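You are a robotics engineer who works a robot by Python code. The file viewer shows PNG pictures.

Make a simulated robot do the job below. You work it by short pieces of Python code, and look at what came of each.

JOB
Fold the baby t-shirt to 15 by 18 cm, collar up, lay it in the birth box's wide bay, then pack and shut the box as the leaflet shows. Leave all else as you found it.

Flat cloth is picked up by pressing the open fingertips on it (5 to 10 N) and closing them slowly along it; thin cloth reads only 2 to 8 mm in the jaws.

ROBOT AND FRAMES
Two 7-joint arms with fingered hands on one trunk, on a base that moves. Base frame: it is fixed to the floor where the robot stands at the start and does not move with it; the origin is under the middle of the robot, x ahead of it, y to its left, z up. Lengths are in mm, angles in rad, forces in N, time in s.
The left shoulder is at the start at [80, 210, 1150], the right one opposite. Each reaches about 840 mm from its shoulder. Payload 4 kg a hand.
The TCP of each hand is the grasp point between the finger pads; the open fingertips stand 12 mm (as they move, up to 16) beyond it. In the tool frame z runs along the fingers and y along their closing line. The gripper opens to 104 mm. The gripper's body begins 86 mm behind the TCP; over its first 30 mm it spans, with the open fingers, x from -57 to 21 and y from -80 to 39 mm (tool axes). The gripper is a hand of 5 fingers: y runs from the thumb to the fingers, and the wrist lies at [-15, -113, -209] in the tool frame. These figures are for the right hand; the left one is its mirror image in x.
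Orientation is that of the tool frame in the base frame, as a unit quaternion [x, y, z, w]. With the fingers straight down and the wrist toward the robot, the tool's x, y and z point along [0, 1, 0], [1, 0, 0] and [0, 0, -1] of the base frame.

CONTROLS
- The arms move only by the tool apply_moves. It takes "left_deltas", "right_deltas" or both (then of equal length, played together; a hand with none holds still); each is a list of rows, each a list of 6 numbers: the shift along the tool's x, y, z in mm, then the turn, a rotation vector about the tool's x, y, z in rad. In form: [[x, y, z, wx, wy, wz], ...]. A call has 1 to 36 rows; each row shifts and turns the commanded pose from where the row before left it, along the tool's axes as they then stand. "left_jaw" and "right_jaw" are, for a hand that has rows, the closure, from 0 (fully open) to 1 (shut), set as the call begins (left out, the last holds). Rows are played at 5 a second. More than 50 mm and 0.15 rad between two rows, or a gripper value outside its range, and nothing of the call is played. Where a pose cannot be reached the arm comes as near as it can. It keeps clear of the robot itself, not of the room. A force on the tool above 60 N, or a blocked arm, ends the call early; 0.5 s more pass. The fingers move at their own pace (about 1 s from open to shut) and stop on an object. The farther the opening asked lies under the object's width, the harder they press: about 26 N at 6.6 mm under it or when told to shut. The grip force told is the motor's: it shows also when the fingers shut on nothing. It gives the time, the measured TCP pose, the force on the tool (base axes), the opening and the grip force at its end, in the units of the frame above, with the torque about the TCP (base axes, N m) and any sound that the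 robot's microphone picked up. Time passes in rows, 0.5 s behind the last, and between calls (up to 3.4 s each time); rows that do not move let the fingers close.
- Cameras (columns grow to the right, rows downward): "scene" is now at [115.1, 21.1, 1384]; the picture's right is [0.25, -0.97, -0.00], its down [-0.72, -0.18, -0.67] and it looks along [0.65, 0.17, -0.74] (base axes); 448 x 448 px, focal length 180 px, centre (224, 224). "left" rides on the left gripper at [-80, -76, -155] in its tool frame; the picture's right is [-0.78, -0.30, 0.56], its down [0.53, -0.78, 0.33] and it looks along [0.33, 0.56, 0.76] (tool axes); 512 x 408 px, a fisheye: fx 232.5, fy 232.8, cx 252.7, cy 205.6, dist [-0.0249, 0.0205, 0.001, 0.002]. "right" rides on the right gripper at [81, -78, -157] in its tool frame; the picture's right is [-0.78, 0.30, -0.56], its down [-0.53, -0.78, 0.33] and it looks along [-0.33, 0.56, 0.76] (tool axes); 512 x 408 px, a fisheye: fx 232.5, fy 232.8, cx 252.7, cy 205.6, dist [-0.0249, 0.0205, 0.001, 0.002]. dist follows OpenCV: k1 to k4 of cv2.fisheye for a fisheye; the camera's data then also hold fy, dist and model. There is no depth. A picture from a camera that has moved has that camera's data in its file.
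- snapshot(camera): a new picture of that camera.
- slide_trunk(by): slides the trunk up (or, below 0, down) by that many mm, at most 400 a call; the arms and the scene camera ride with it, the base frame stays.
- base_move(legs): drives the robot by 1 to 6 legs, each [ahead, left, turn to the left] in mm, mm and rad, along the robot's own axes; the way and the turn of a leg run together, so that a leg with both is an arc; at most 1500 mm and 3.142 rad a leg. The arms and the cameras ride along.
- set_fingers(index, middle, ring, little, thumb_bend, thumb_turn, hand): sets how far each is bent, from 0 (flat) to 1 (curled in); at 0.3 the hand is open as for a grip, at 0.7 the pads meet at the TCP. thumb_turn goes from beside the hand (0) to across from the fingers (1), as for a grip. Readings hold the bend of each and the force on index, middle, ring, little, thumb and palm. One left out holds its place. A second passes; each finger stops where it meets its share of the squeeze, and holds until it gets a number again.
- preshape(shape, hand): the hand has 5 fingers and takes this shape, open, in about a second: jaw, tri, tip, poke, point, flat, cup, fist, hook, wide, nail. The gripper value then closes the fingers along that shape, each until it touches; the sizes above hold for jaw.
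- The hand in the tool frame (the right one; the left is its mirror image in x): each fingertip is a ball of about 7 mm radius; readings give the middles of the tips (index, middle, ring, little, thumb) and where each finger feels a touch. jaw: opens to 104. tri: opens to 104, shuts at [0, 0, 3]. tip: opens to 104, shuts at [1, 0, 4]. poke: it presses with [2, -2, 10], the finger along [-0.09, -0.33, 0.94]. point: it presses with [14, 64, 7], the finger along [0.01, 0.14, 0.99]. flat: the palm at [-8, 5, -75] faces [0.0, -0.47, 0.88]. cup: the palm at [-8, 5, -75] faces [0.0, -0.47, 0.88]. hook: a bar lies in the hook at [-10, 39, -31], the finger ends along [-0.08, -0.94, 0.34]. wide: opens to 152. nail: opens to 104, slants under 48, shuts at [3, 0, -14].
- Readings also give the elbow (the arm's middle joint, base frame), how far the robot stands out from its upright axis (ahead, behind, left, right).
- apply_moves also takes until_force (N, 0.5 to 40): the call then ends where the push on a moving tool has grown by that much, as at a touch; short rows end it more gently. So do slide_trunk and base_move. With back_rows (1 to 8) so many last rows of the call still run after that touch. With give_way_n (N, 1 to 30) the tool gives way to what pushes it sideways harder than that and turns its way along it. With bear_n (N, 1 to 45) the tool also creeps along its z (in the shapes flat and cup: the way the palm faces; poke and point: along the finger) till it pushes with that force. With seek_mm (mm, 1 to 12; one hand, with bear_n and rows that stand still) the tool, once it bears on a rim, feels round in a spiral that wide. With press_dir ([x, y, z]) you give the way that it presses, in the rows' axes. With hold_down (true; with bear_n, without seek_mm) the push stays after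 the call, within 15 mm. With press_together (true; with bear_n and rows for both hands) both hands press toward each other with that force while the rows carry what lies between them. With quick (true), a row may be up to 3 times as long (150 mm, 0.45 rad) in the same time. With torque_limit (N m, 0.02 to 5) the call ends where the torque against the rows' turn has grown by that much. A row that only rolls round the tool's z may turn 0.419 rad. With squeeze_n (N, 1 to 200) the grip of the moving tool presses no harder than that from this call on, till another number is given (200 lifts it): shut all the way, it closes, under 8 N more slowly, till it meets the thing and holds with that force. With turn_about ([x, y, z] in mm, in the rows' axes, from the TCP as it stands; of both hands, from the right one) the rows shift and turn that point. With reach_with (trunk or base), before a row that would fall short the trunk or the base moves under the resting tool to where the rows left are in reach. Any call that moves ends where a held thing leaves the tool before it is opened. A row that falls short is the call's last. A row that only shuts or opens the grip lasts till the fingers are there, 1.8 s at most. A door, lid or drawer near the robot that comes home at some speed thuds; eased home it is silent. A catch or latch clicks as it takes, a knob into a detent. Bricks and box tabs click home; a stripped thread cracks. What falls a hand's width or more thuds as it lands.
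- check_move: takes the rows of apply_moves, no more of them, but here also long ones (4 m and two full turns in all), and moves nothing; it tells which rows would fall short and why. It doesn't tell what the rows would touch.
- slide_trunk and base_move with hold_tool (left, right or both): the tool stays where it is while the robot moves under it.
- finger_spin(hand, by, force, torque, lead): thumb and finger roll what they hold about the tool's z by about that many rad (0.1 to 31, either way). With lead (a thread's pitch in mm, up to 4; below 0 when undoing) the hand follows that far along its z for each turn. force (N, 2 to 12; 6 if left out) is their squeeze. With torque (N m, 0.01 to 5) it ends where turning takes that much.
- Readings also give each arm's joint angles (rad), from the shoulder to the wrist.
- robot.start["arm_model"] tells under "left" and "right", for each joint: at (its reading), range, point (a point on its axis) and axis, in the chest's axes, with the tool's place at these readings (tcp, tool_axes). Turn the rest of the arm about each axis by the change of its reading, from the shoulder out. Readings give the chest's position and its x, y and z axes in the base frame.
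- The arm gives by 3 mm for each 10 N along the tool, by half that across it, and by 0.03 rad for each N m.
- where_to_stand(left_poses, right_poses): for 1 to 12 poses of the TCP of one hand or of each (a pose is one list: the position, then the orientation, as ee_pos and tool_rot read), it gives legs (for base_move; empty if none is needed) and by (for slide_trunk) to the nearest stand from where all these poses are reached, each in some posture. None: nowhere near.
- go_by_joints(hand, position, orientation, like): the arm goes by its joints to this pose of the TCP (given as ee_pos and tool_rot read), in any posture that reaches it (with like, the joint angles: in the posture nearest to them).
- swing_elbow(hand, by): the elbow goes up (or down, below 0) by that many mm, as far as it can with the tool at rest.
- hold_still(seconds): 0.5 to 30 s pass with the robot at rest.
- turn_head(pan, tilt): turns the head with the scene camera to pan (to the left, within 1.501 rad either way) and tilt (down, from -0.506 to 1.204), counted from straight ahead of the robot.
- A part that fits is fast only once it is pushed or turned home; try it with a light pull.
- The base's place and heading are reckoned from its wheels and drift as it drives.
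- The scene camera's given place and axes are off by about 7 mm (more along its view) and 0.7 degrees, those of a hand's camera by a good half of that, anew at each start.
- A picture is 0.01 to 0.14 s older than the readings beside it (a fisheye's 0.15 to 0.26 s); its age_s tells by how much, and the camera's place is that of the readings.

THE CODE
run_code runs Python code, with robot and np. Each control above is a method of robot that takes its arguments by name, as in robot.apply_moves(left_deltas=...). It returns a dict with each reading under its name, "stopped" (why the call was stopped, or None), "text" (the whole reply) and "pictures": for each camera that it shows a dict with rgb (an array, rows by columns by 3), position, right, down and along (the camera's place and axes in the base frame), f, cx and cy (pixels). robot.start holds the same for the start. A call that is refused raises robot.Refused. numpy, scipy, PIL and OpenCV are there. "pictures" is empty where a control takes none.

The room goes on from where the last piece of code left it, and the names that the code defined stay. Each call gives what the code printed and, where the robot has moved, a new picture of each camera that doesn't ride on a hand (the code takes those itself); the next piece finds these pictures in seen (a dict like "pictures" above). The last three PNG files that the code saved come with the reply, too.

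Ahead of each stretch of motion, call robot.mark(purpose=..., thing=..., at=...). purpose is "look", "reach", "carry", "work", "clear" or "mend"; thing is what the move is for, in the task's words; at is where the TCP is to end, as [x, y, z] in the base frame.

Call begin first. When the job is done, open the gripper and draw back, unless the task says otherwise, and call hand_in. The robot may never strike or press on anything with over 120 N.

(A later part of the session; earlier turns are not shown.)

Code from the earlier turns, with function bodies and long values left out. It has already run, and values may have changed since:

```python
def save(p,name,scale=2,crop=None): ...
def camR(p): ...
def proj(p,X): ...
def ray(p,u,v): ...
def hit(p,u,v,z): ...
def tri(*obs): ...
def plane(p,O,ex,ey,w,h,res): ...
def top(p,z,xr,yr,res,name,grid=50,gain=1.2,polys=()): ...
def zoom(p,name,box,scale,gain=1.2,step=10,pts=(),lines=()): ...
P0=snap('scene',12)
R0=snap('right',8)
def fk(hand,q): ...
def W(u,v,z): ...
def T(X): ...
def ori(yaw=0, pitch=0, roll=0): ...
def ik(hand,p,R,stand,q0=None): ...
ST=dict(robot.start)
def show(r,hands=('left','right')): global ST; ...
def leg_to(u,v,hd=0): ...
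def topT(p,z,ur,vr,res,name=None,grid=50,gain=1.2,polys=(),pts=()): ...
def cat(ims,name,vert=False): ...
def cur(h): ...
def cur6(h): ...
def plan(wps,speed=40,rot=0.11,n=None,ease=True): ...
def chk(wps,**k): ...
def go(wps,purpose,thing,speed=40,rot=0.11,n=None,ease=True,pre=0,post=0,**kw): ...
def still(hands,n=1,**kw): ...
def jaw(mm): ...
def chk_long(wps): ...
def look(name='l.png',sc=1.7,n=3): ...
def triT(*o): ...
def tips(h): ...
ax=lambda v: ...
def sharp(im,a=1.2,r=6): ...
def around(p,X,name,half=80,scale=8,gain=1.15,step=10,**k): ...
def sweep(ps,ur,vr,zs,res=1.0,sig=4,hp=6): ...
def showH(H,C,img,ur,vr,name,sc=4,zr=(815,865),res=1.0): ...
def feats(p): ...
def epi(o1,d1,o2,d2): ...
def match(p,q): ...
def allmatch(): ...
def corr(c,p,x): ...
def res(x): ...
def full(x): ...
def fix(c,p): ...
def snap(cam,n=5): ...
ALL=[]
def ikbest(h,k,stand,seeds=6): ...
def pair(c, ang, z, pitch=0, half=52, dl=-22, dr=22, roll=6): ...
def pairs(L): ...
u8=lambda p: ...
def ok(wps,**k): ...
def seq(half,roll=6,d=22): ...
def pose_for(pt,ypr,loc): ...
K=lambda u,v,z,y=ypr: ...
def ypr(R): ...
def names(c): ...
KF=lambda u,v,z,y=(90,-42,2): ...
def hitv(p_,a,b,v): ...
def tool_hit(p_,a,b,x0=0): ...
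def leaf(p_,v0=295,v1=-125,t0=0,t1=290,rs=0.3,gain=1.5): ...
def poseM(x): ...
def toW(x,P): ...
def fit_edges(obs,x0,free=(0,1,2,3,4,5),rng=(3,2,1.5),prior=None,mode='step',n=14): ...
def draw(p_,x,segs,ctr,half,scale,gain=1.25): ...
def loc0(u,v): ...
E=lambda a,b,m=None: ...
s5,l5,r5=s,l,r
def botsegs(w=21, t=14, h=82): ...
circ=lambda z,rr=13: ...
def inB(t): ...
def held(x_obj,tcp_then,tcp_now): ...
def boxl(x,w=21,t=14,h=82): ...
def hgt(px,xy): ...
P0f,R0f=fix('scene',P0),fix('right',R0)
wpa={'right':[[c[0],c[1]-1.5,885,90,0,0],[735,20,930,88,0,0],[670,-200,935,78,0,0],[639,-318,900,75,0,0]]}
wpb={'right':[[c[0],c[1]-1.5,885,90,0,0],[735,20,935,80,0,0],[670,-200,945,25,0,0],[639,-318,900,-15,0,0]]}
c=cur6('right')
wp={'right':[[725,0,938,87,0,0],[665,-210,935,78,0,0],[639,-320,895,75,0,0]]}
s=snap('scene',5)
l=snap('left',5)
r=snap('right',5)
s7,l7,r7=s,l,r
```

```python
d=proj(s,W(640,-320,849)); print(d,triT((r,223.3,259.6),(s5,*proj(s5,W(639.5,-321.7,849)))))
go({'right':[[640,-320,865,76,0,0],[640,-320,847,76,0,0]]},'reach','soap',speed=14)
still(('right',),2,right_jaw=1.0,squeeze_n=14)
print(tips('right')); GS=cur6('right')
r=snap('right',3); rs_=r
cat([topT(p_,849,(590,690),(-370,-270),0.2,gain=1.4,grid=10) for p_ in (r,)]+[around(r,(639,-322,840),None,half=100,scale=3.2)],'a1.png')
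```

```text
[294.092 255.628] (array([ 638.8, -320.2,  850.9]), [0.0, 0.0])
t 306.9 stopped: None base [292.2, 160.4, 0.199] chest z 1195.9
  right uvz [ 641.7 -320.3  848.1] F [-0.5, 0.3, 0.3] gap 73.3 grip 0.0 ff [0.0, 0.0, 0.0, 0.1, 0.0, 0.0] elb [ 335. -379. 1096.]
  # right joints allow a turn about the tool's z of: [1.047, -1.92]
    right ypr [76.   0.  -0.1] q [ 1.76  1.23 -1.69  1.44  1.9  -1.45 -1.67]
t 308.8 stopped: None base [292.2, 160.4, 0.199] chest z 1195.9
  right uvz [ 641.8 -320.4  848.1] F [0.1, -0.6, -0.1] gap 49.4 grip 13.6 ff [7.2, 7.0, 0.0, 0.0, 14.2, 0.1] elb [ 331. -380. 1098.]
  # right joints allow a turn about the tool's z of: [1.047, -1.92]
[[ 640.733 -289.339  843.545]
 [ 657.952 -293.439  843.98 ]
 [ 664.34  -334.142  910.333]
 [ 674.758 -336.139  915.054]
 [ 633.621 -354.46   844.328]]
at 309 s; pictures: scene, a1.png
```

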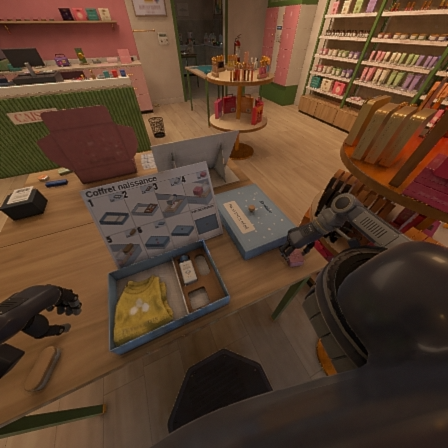

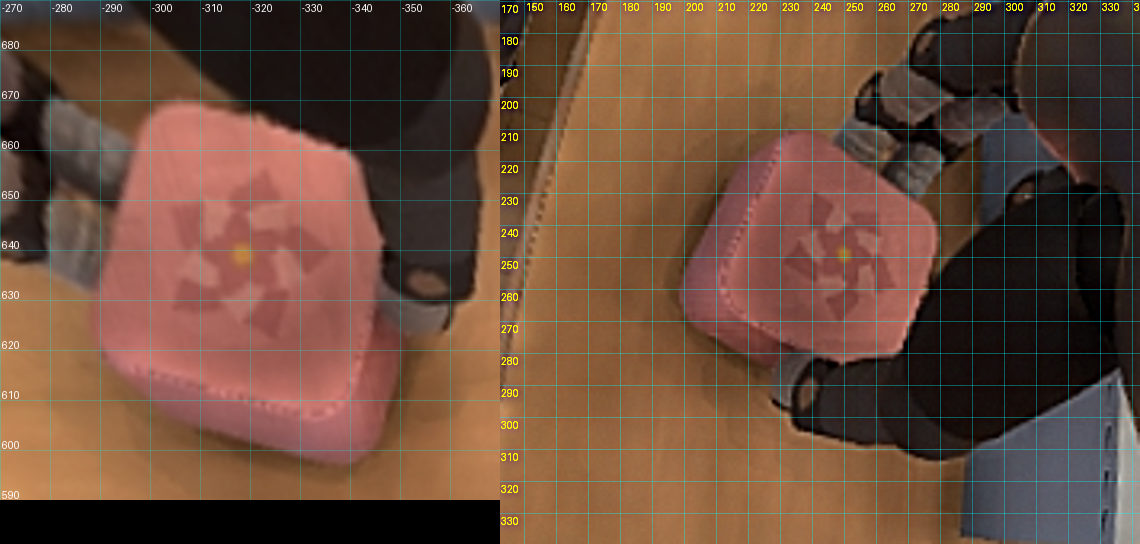

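```python
wp={'right':[[642,-312,885,76,0,0],[645,-190,935,81,0,0],[648,0,938,88,0,0],[648.5,55,910,90,0,0],[648.5,56,878,90,0,0]]}
if ok(wp,speed=36): go(wp,'carry','soap',speed=36,post=1)
s=snap('scene',5); l=snap('left',5); r=snap('right',5)
c=cur6('right'); zt=c[2]+1.5
print(triT((r,*proj(r,W(c[0]-3,c[1]+1,zt))),(l,*proj(l,W(c[0]-3,c[1]+1,zt)))))
cat([topT(r,839.5,(590,710),(0,120),0.22,gain=1.4,grid=10),topT(r,zt,(590,710),(0,120),0.22,gain=1.4,grid=10),topT(r,zt-30,(590,710),(0,120),0.22,gain=1.4,grid=10)],'a1.png')
cat([around(r,(646,57,850),None,half=90,scale=4),around(l,(646,57,850),None,half=45,scale=8)],'a2.png')
```

```text
15 rows: ok
t 313.0 stopped: None base [292.2, 160.4, 0.199] chest z 1197.9
  right uvz [646.6  59.2 877.1] F [-0.1, -0.5, -1.6] gap 48.3 grip 14.4 ff [7.1, 6.9, 0.1, 0.1, 14.2, 0.1] elb [ 557. -338. 1098.]
  # right joints allow a turn about the tool's z of: [1.92, -3.142]
    right ypr [90.1 -0.1 -0.1] q [ 0.94  1.22 -1.83  2.01  1.45 -0.92 -0.52]
(array([643.6,  60.2, 878.6]), [0.0, 0.0])
at 313 s; pictures: scene, a1.png, a2.png
```

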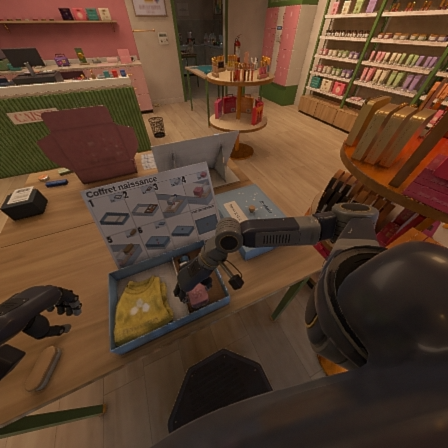

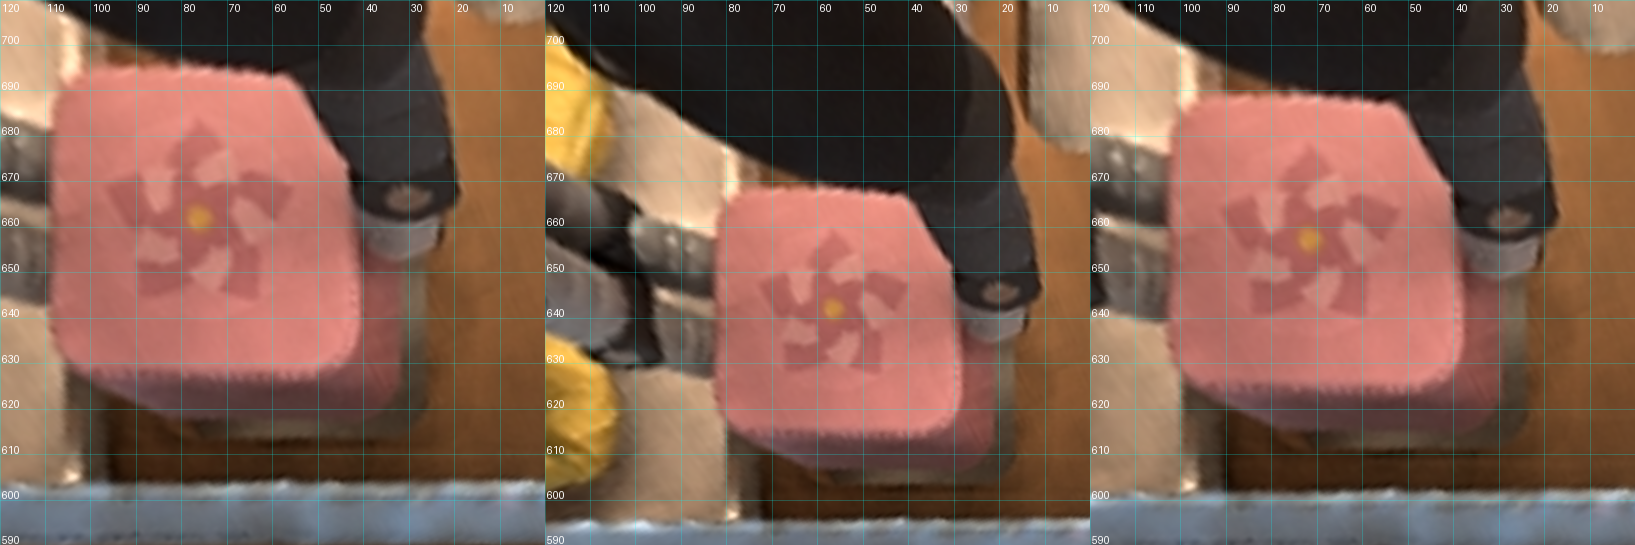

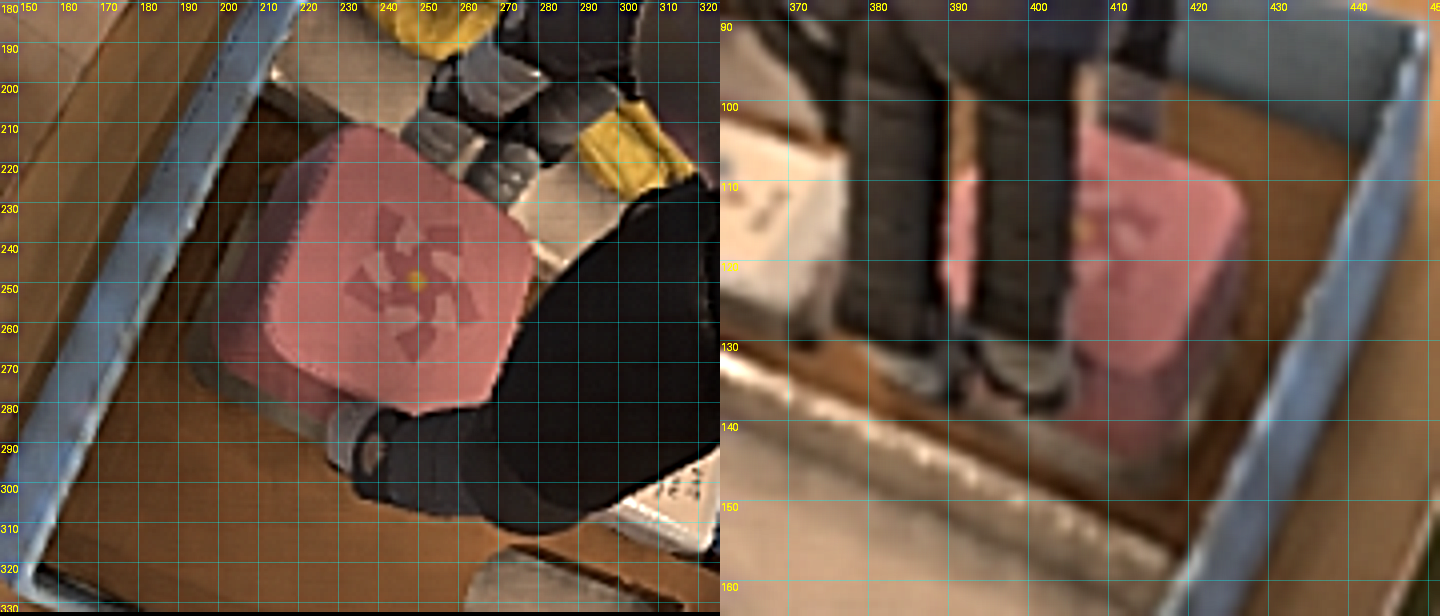

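```python
c=cur6('right')
go({'right':[[c[0]+1,c[1],860,90,0,0],[c[0]+1,c[1],848,90,0,0]]},'carry','soap',speed=6,until_force=3.5)
print(tips('right'),ST['right_bend'])
l=snap('left',3); r=snap('right',3)
cat([around(r,(646,57,850),None,half=90,scale=4),around(l,(646,57,850),None,half=45,scale=8)],'a2.png')
```

```text
t 315.1 stopped: stopped in row 7 (right hand): the force on the tool changed by as much as was asked; the commanded pose now lies on the row's line, as far along as the tool got base [292.2, 160.4, 0.199] chest z 1197.8
  right uvz [648.2  57.2 852.2] F [-0.3, -0.7, -0.3] gap 48.2 grip 13.7 ff [7.0, 8.6, 0.1, 0.0, 14.7, 0.0] elb [ 550. -333. 1089.]
  # right joints allow a turn about the tool's z of: [1.92, -3.142]
  # stopped in row 7 (right hand): the force on the tool changed by as much as was asked; the commanded pose now lies on the row's line, as far along as the tool got
    right ypr [90.3  0.   0.1] q [ 0.95  1.17 -1.88  1.97  1.41 -0.89 -0.57]
[[638.596  87.675 848.324]
 [657.097  87.372 847.987]
 [672.822  52.041 918.45 ]
 [684.934  51.303 922.126]
 [648.243  21.624 848.894]] [0.52, 0.53, 1.0, 1.0, 0.51, 1.0]
at 315 s; pictures: scene, a2.png
```

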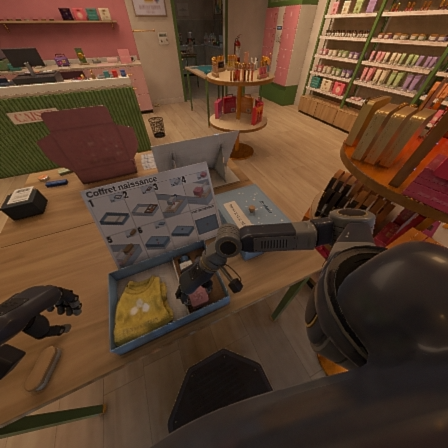

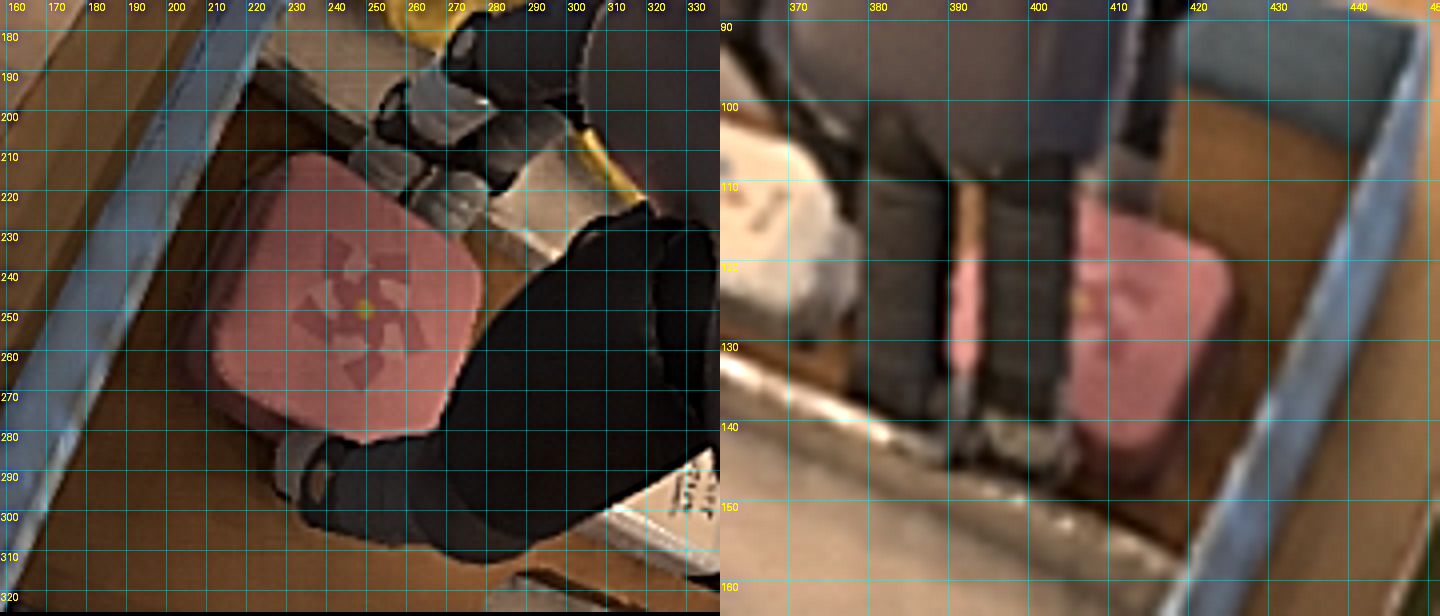

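```python
l8=snap('left',5); s8=snap('scene',5)
cat([topT(p_,848,(570,720),(420,560),0.25,gain=1.3,grid=10) for p_ in (l8,s8,fix('scene',ALL[112][1]))],'a1.png')
cat([around(l8,(640,485,835),None,half=40,scale=7),around(s8,(640,485,835),None,half=30,scale=9),around(fix('right',ALL[71][1]),(640,485,835),None,half=40,scale=7)],'a2.png')
cat([topT(p_,879,(690,1090),(-420,-120),0.5,gain=1.3,grid=20) for p_ in (s7,r7)],'a3.png')
```

```text
at 315 s; pictures: a1.png, a2.png, a3.png
```

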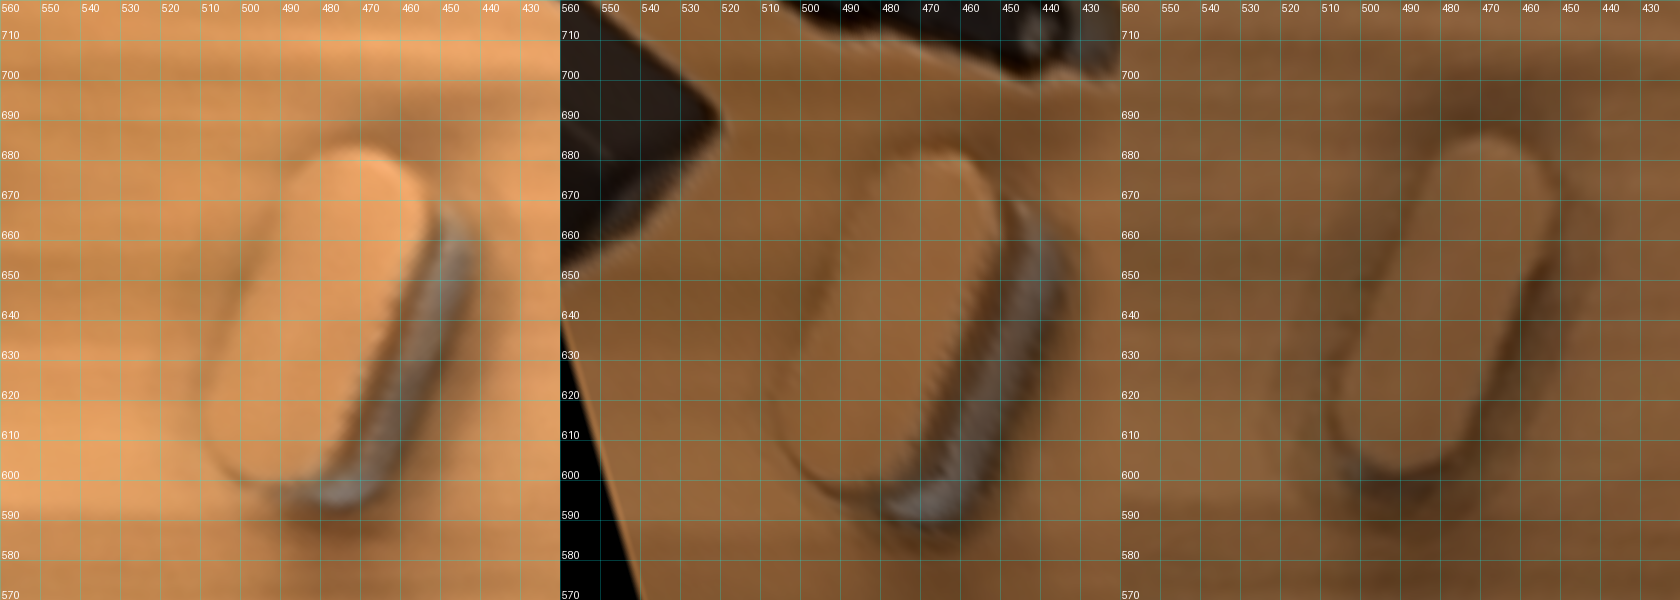

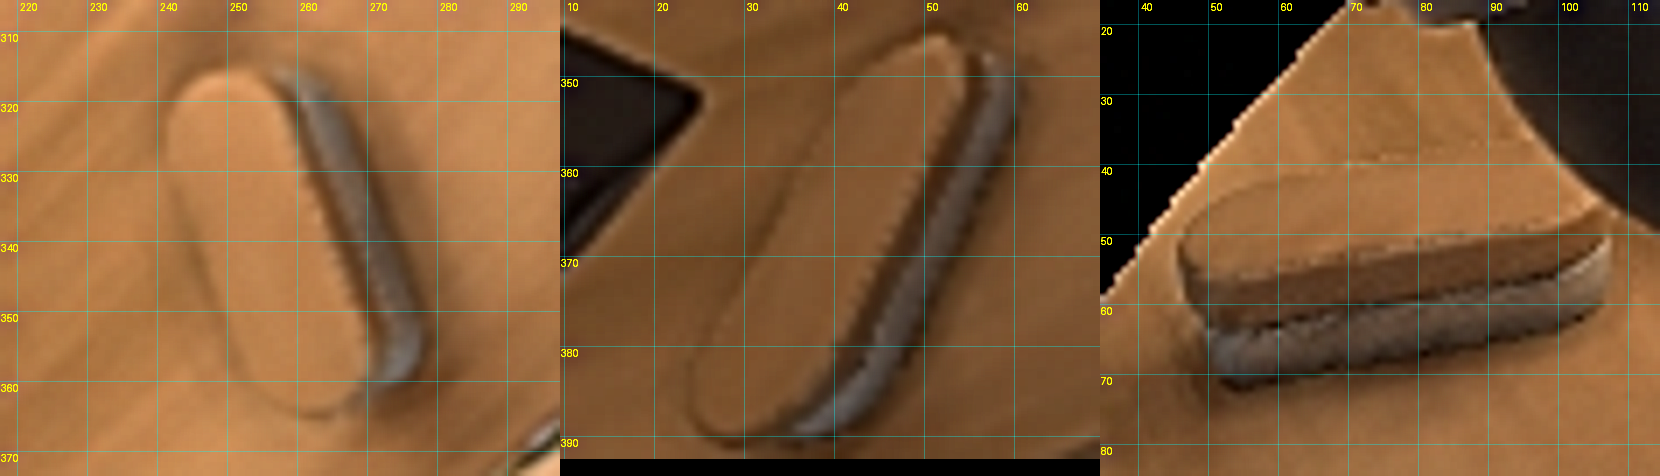

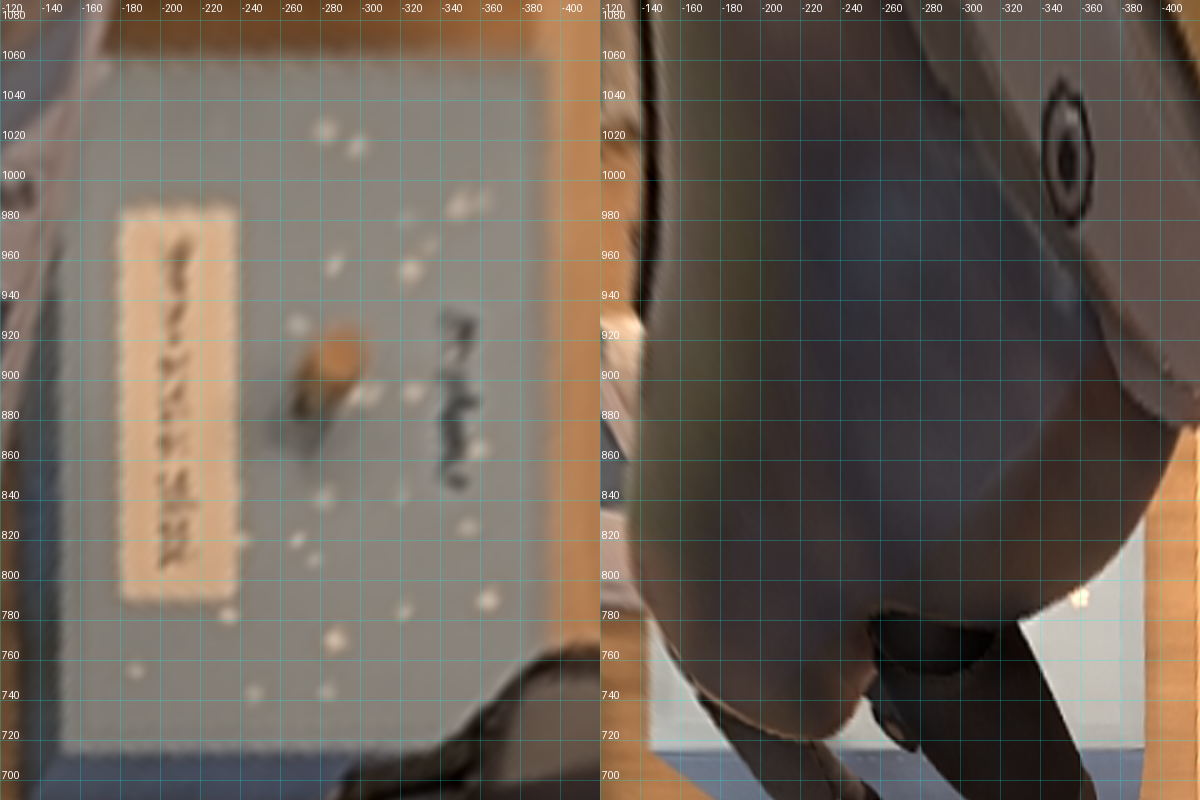

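```python
c=cur6('right')
go({'right':[[c[0],c[1],866,90,0,0],[652,50,905,88,0,0]]},'clear','soap',speed=20,pre=2,right_jaw=jaw(57))
robot.mark(purpose='reach',thing='brush',at=W(641,481,846.5).round(1).tolist())
show(robot.preshape(shape='tri',hand='left'),hands=['left'])
wp={'left':[[645,420,965,-23,0,0],[642,472,915,-22,0,0],[641,481,890,-22,0,0]],'right':[[700,-80,960,62,0,0],[800,-230,975,22,0,0],[870,-270,965,0,0,0]]}
if ok(wp,speed=38): go(wp,'reach','brush',speed=38,post=1)
s=snap('scene',5); l=snap('left',5); r=snap('right',5); s9,l9,r9=s,l,r
cat([topT(l,848,(570,720),(420,560),0.25,gain=1.3,grid=10),around(l,(641,481,840),None,half=100,scale=3.5)],'a1.png')
cat([topT(p_,839.5,(580,850),(-60,120),0.35,gain=1.5,grid=20) for p_ in (s,r)]+[topT(r,879,(690,1090),(-420,-120),0.52,gain=1.3,grid=20)],'a2.png')
print(ST['left_fingertips'])
```

```text
t 317.6 stopped: None base [292.1, 160.4, 0.199] chest z 1197.9
  right uvz [652.7  47.8 905.3] F [0.4, -1.0, 0.4] gap 57.5 grip 0.0 ff [0.0, 0.0, 0.0, 0.0, 0.1, 0.0] elb [ 550. -346. 1107.]
  # right joints allow a turn about the tool's z of: [1.571, -3.142]
    right ypr [87.5  0.1  0.1] q [ 0.97  1.26 -1.74  2.05  1.5  -0.98 -0.48]
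t 318.4 stopped: None base [292.2, 160.4, 0.199] chest z 1197.9
  left uvz [ 646.7  323.  1011.2] F [-0.2, -0.8, 0.8] gap 100.5 grip 0.1 ff [0.0, 0.1, 0.0, 0.0, 0.0, 0.1] elb [ 404.  571. 1039.]
16 rows: ok
t 322.9 stopped: None base [292.2, 160.4, 0.199] chest z 1199.3
  left uvz [640.5 479.2 887.7] F [0.6, -0.4, 0.1] gap 104.1 grip 0.0 ff [0.0, 0.0, 0.1, 0.1, 0.0, 0.0] elb [346. 403. 915.]
  right uvz [ 869.7 -267.3  964.5] F [0.0, 0.2, 0.1] gap 57.1 grip 0.1 ff [0.1, 0.0, 0.0, 0.0, 0.1, 0.0] elb [ 472. -396. 1175.]
  # left joints allow a turn about the tool's z of: [3.142, -1.396]
  # right joints allow a turn about the tool's z of: [2.793, -2.094]
    left ypr [-21.8   0.1  -0.1] q [ 1.84  0.35 -1.04  2.02  0.92 -1.76 -0.79]
    right ypr [0.2 0.2 0.1] q [ 1.28  1.51 -1.59  1.56  1.28 -0.94  0.38]
[[-9.4, 57.9, 2.7], [7.8, 58.9, 3.6], [24.9, -8.0, -55.4], [36.7, -7.2, -62.4], [0.5, -59.7, 1.8]]
at 323 s; pictures: scene, a1.png, a2.png
```

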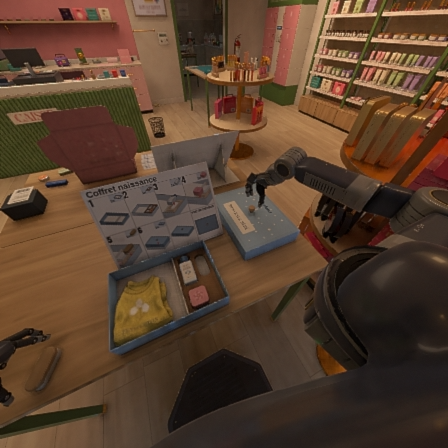

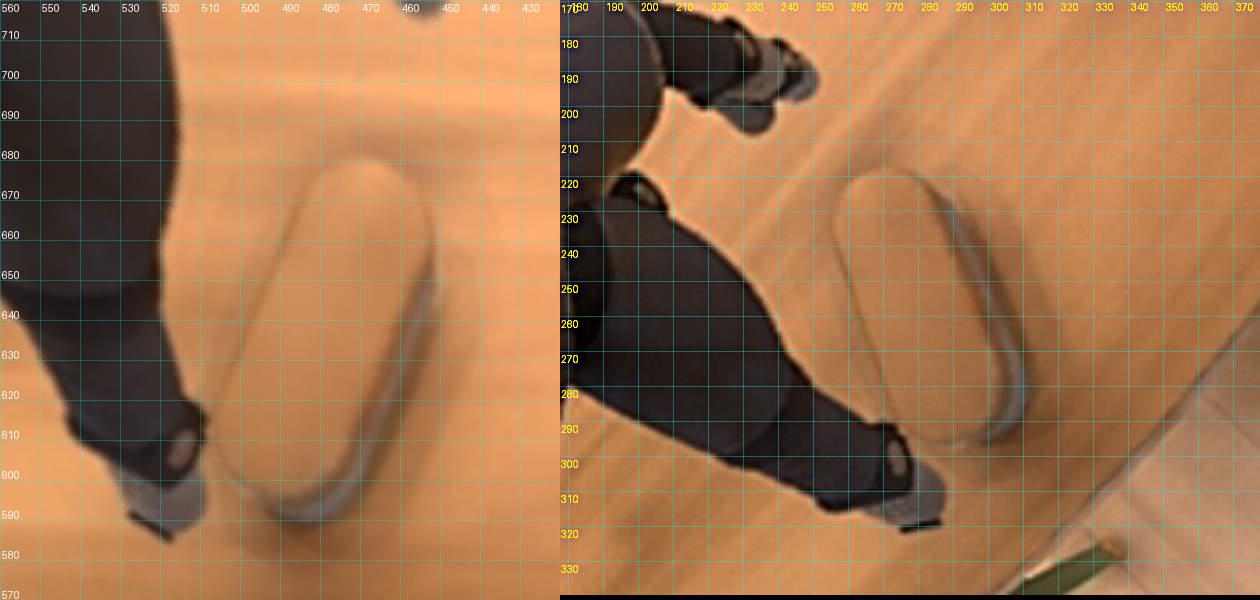

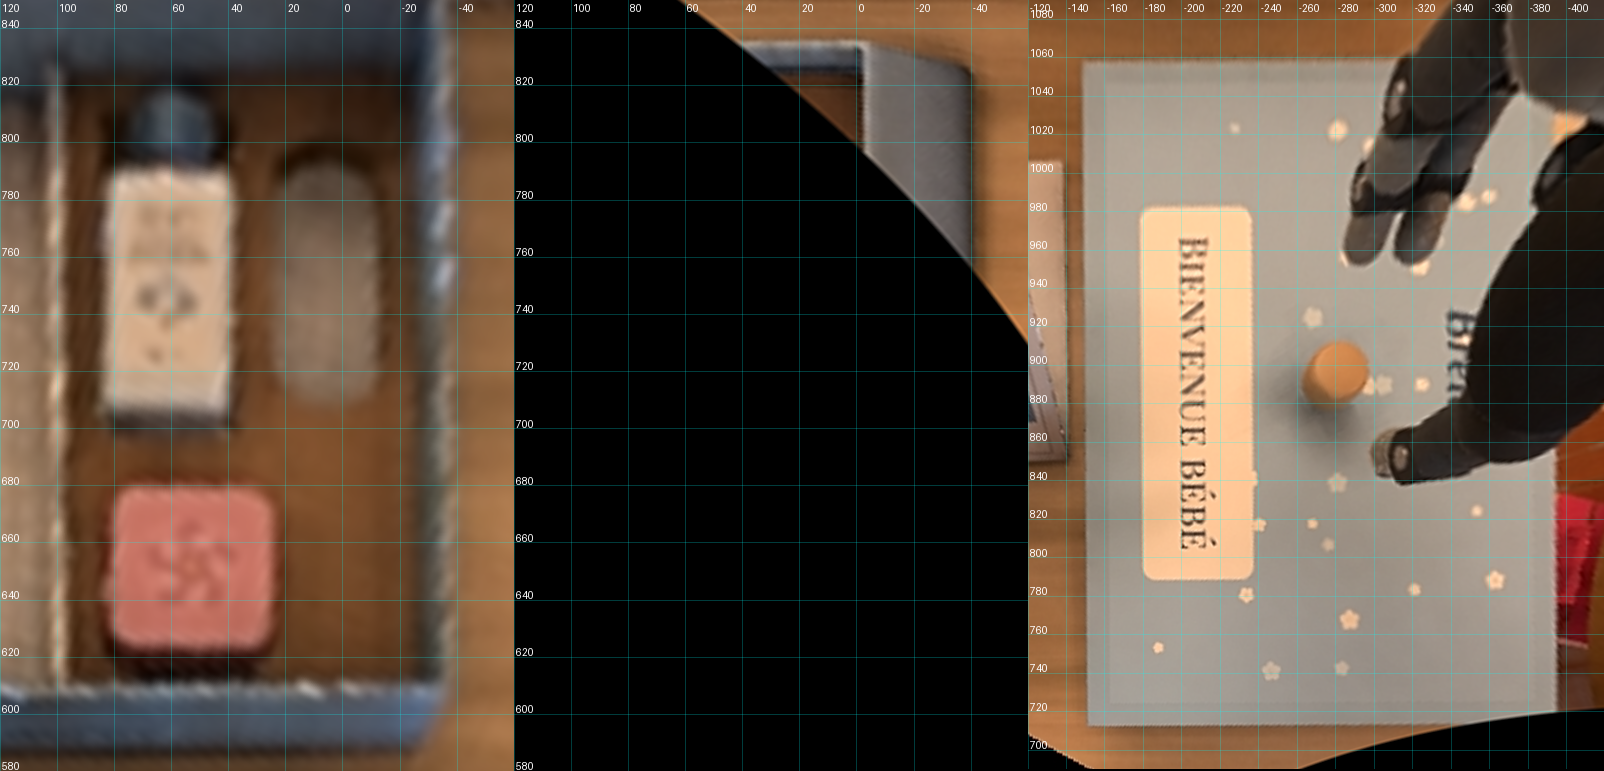

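```python
go({'left':[[639,479.5,865,-21.5,0,0],[639,479.5,846.5,-21.5,0,0]]},'reach','brush',speed=14)
still(('left',),2,left_jaw=1.0,squeeze_n=10)
print(tips('left')); GB=cur6('left')
l=snap('left',3)
cat([topT(l,848,(570,720),(420,560),0.25,gain=1.3,grid=10),around(l,(641,481,840),None,half=110,scale=3.2)],'a1.png')
```

```text
t 324.2 stopped: None base [292.1, 160.4, 0.199] chest z 1199.1
  left uvz [640.2 479.1 846.2] F [-0.2, 0.2, 0.0] gap 104.1 grip 0.1 ff [0.1, 0.0, 0.0, 0.1, 0.0, 0.1] elb [365. 352. 901.]
  # left joints allow a turn about the tool's z of: [3.142, -1.92]
    left ypr [-21.8   0.1  -0.1] q [ 1.77  0.16 -0.9   1.96  0.76 -1.76 -1.01]
t 325.7 stopped: None base [292.2, 160.4, 0.199] chest z 1199.2
  left uvz [640.1 479.3 846.3] F [-0.3, 0.2, 0.1] gap 81.3 grip 9.9 ff [6.2, 3.7, 0.1, 0.0, 10.2, 0.0] elb [365. 352. 901.]
  # left joints allow a turn about the tool's z of: [3.142, -1.92]
[[683.376 451.953 843.09 ]
 [687.906 469.743 842.563]
 [640.823 505.778 904.954]
 [645.996 515.78  911.142]
 [595.091 497.272 843.725]]
at 326 s; pictures: scene, a1.png
```

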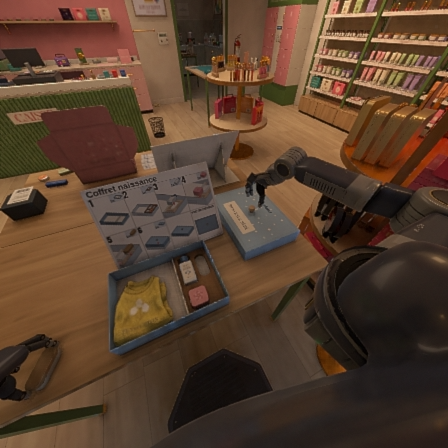

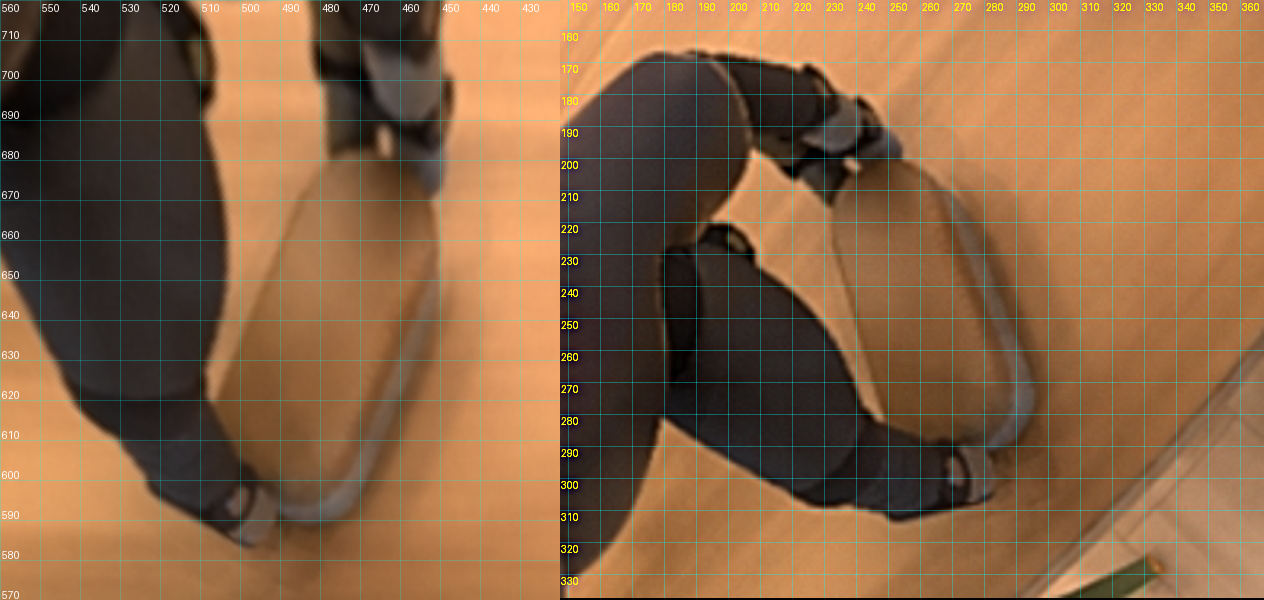

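```python
wp={'left':[[642,474,885,-21.5,0,0],[670,370,935,-16,0,0],[735,110,940,-4,0,0],[755,10,922,0,0,0],[756,7,905,0,0,0]]}
if ok(wp,speed=38): go(wp,'carry','brush',speed=38,post=1)
l=snap('left',5); s=snap('scene',3)
c=cur6('left'); zt=c[2]+1.7
cat([topT(l,839.5,(690,840),(-50,70),0.22,gain=1.5,grid=10),topT(l,zt,(690,840),(-50,70),0.22,gain=1.3,grid=10),around(l,(756,7,860),None,half=100,scale=3)],'a1.png')
print(T(l['position']))
```

```text
16 rows: ok
t 329.7 stopped: None base [292.1, 160.4, 0.199] chest z 1198.5
  left uvz [758.1   7.1 901.3] F [0.3, -0.6, -0.9] gap 81.8 grip 10.3 ff [6.6, 4.5, 0.1, 0.0, 10.3, 0.1] elb [595. 290. 983.]
  # left joints allow a turn about the tool's z of: [3.316, -0.524]
    left ypr [-0.  -0.1  0.2] q [-0.24  0.8  -0.99  1.56  0.07 -1.76  1.15]
[ 674.689  -77.697 1066.181]
at 330 s; pictures: scene, a1.png
```

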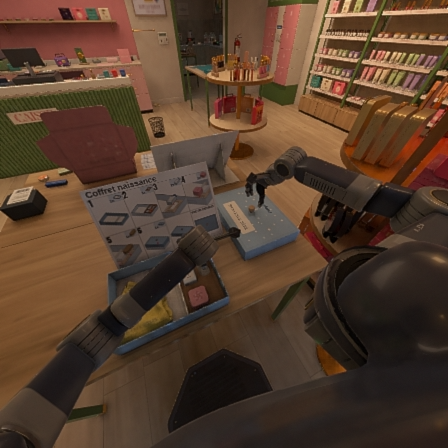

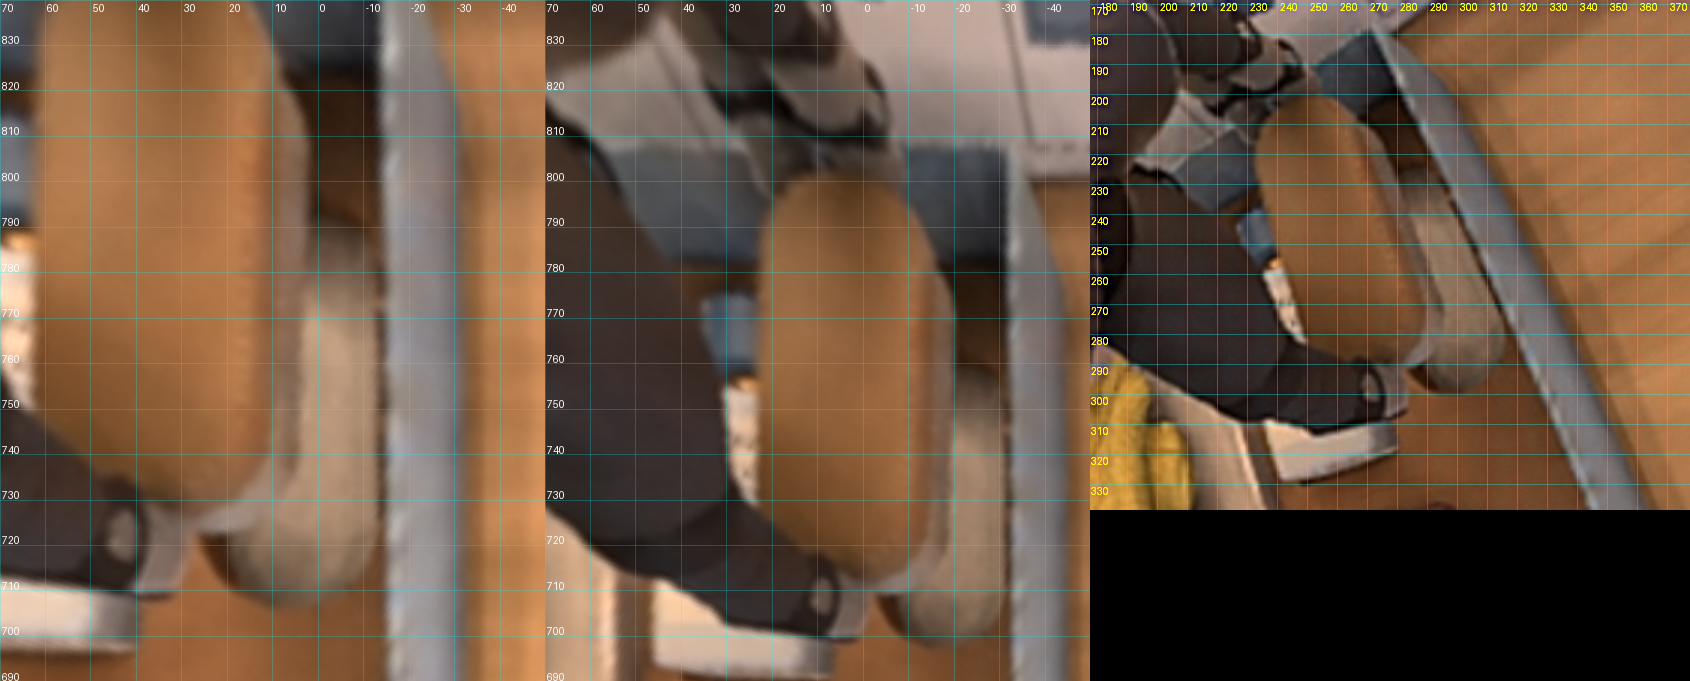

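```python
go({'left':[[754.7,6.8,871,0,0,0]]},'carry','brush',speed=10,post=1)
l=snap('left',5)
c=cur6('left'); zt=c[2]+1.7
cat([topT(l,839.5,(690,840),(-50,70),0.22,gain=1.5,grid=10),topT(l,zt,(690,840),(-50,70),0.22,gain=1.3,grid=10),around(l,(756,7,850),None,half=100,scale=3)],'a1.png')
print(T(l['position']))
```

```text
t 331.3 stopped: None base [292.2, 160.4, 0.199] chest z 1198.5
  left uvz [753.8   9.5 873.2] F [-0.2, 0.2, 0.2] gap 81.4 grip 10.0 ff [6.9, 5.5, 0.0, 0.0, 10.7, 0.0] elb [582. 296. 968.]
  # left joints allow a turn about the tool's z of: [3.491, -0.698]
    left ypr [0.4 0.  0.3] q [-0.22  0.74 -1.02  1.55  0.02 -1.7   1.18]
[ 669.97   -76.188 1037.956]
at 331 s; pictures: scene, a1.png
```

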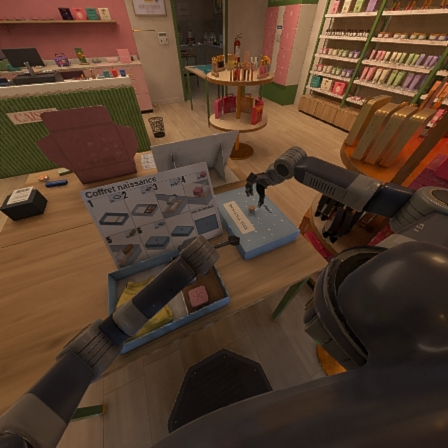

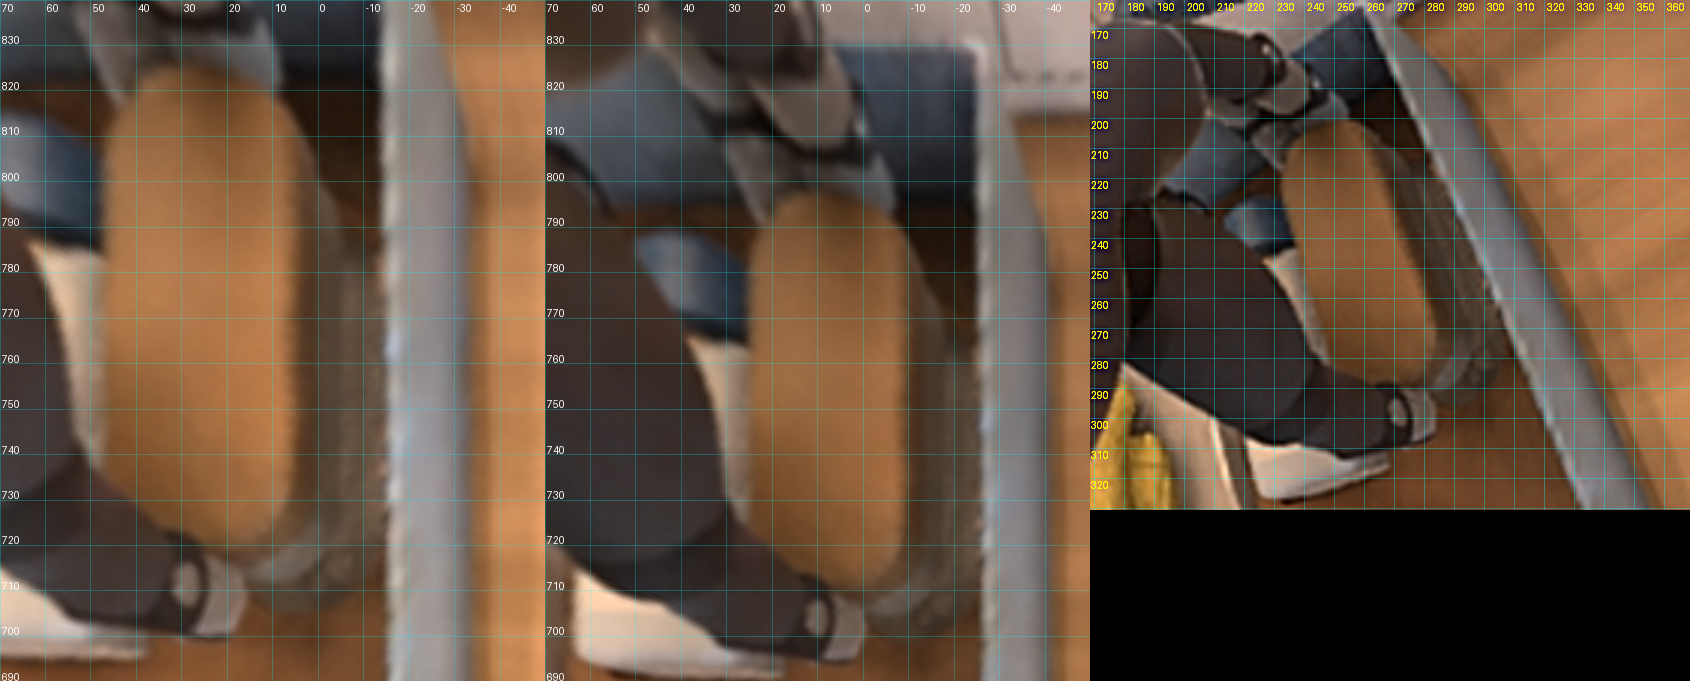

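```python
c=cur6('left')
go({'left':[[c[0],c[1]-2.2,866,0,0,0],[c[0],c[1]-2.2,846,0,0,0]]},'carry','brush',speed=5,until_force=3)
print(tips('left'))
l=snap('left',3)
cat([topT(l,839.5,(690,840),(-50,70),0.22,gain=1.5,grid=10),around(l,(756,7,850),None,half=100,scale=4)],'a1.png')
```

```text
t 333.3 stopped: stopped in row 8 (left hand): the force on the tool changed by as much as was asked; the commanded pose now lies on the row's line, as far along as the tool got base [292.2, 160.4, 0.199] chest z 1198.4
  left uvz [754.7   7.1 851.9] F [0.2, 1.1, 1.0] gap 81.3 grip 9.9 ff [6.7, 6.0, 0.0, 0.1, 10.4, 0.1] elb [573. 300. 960.]
  # left joints allow a turn about the tool's z of: [3.142, -0.873]
  # stopped in row 8 (left hand): the force on the tool changed by as much as was asked; the commanded pose now lies on the row's line, as far along as the tool got
    left ypr [-0.  -0.1 -0.2] q [-0.21  0.7  -1.04  1.52 -0.   -1.64  1.18]
[[804.551  -1.742 848.247]
 [802.566  15.959 847.978]
 [749.202  32.386 916.607]
 [750.122  43.709 922.359]
 [706.261   7.147 849.586]]
at 333 s; pictures: scene, a1.png
```

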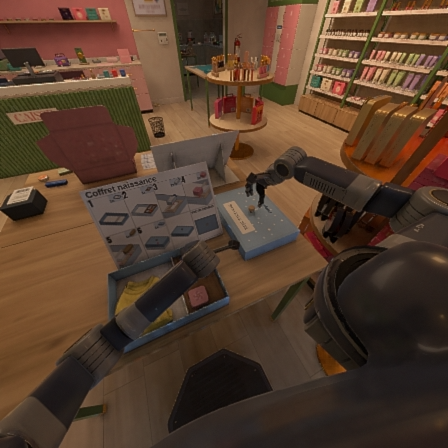

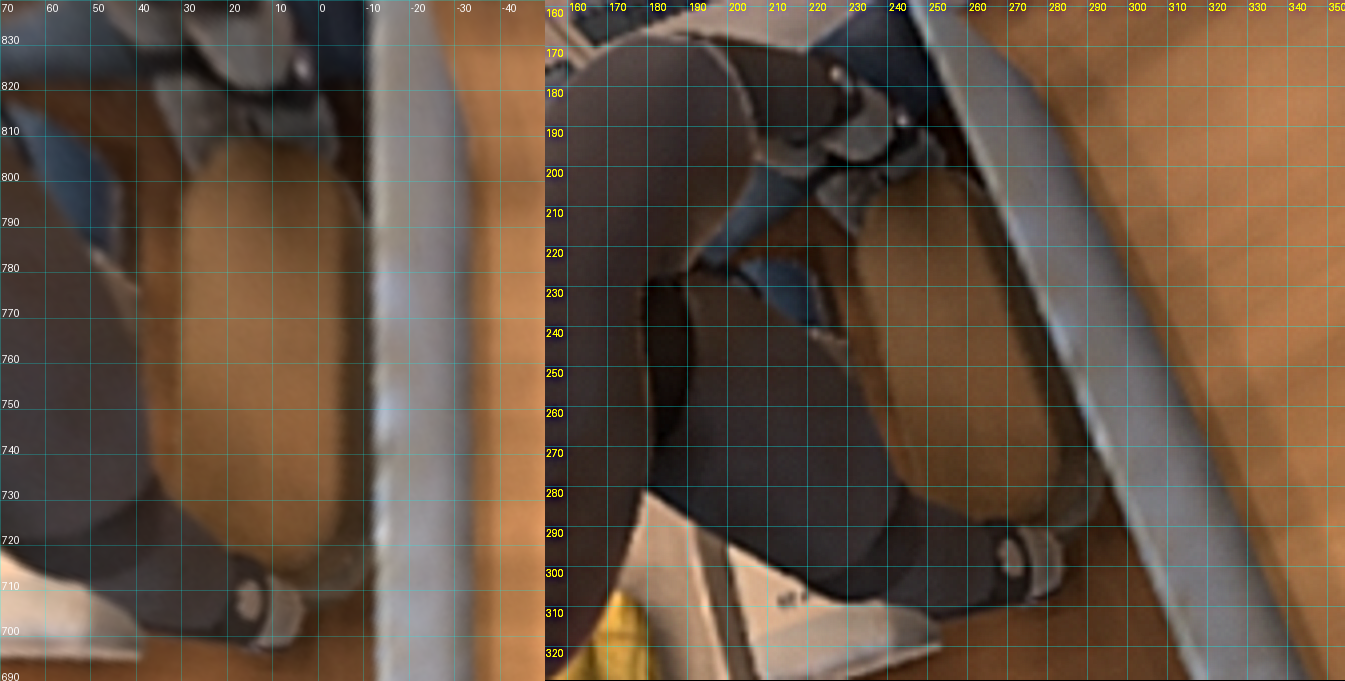

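```python
c=cur6('left')
go({'left':[[c[0],c[1],868,0,0,0],[752,12,905,0,0,0]]},'clear','brush',speed=20,pre=2,left_jaw=jaw(90))
wp={'left':[[735,110,955,-6,0,0],[690,330,960,-20,0,0],[670,460,930,-30,0,0]]}
if ok(wp,speed=40): go(wp,'clear','brush',speed=40,post=1)
s=snap('scene',7); l=snap('left',5); s10,l10=s,l
cat([topT(p_,842,(580,850),(-60,320),0.45,gain=1.5,grid=20) for p_ in (s,l)],'a1.png')
cat([around(s,(712,135,850),None,half=70,scale=5.5),around(l,(712,135,850),None,half=110,scale=3.6)],'a2.png')
```

```text
t 335.8 stopped: None base [292.2, 160.4, 0.199] chest z 1198.5
  left uvz [751.   11.8 905.8] F [-0.1, -0.6, 0.3] gap 87.7 grip 0.0 ff [0.0, 0.0, 0.0, 0.0, 0.0, 0.0] elb [592. 294. 976.]
  # left joints allow a turn about the tool's z of: [3.84, -0.349]
    left ypr [-0.2 -0.2 -0.3] q [-0.23  0.78 -0.97  1.61  0.05 -1.78  1.14]
14 rows: ok
t 339.0 stopped: None base [292.1, 160.4, 0.199] chest z 1197.5
  left uvz [670.7 459.4 932.6] F [0.4, -0.2, 0.5] gap 87.7 grip 0.0 ff [0.0, 0.1, 0.1, 0.1, 0.0, 0.0] elb [398. 431. 922.]
  # left joints allow a turn about the tool's z of: [2.967, -1.571]
    left ypr [-30.    0.2   0.3] q [ 1.37  0.45 -0.65  2.    0.96 -1.9  -0.73]
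at 339 s; pictures: scene, a1.png, a2.png
```

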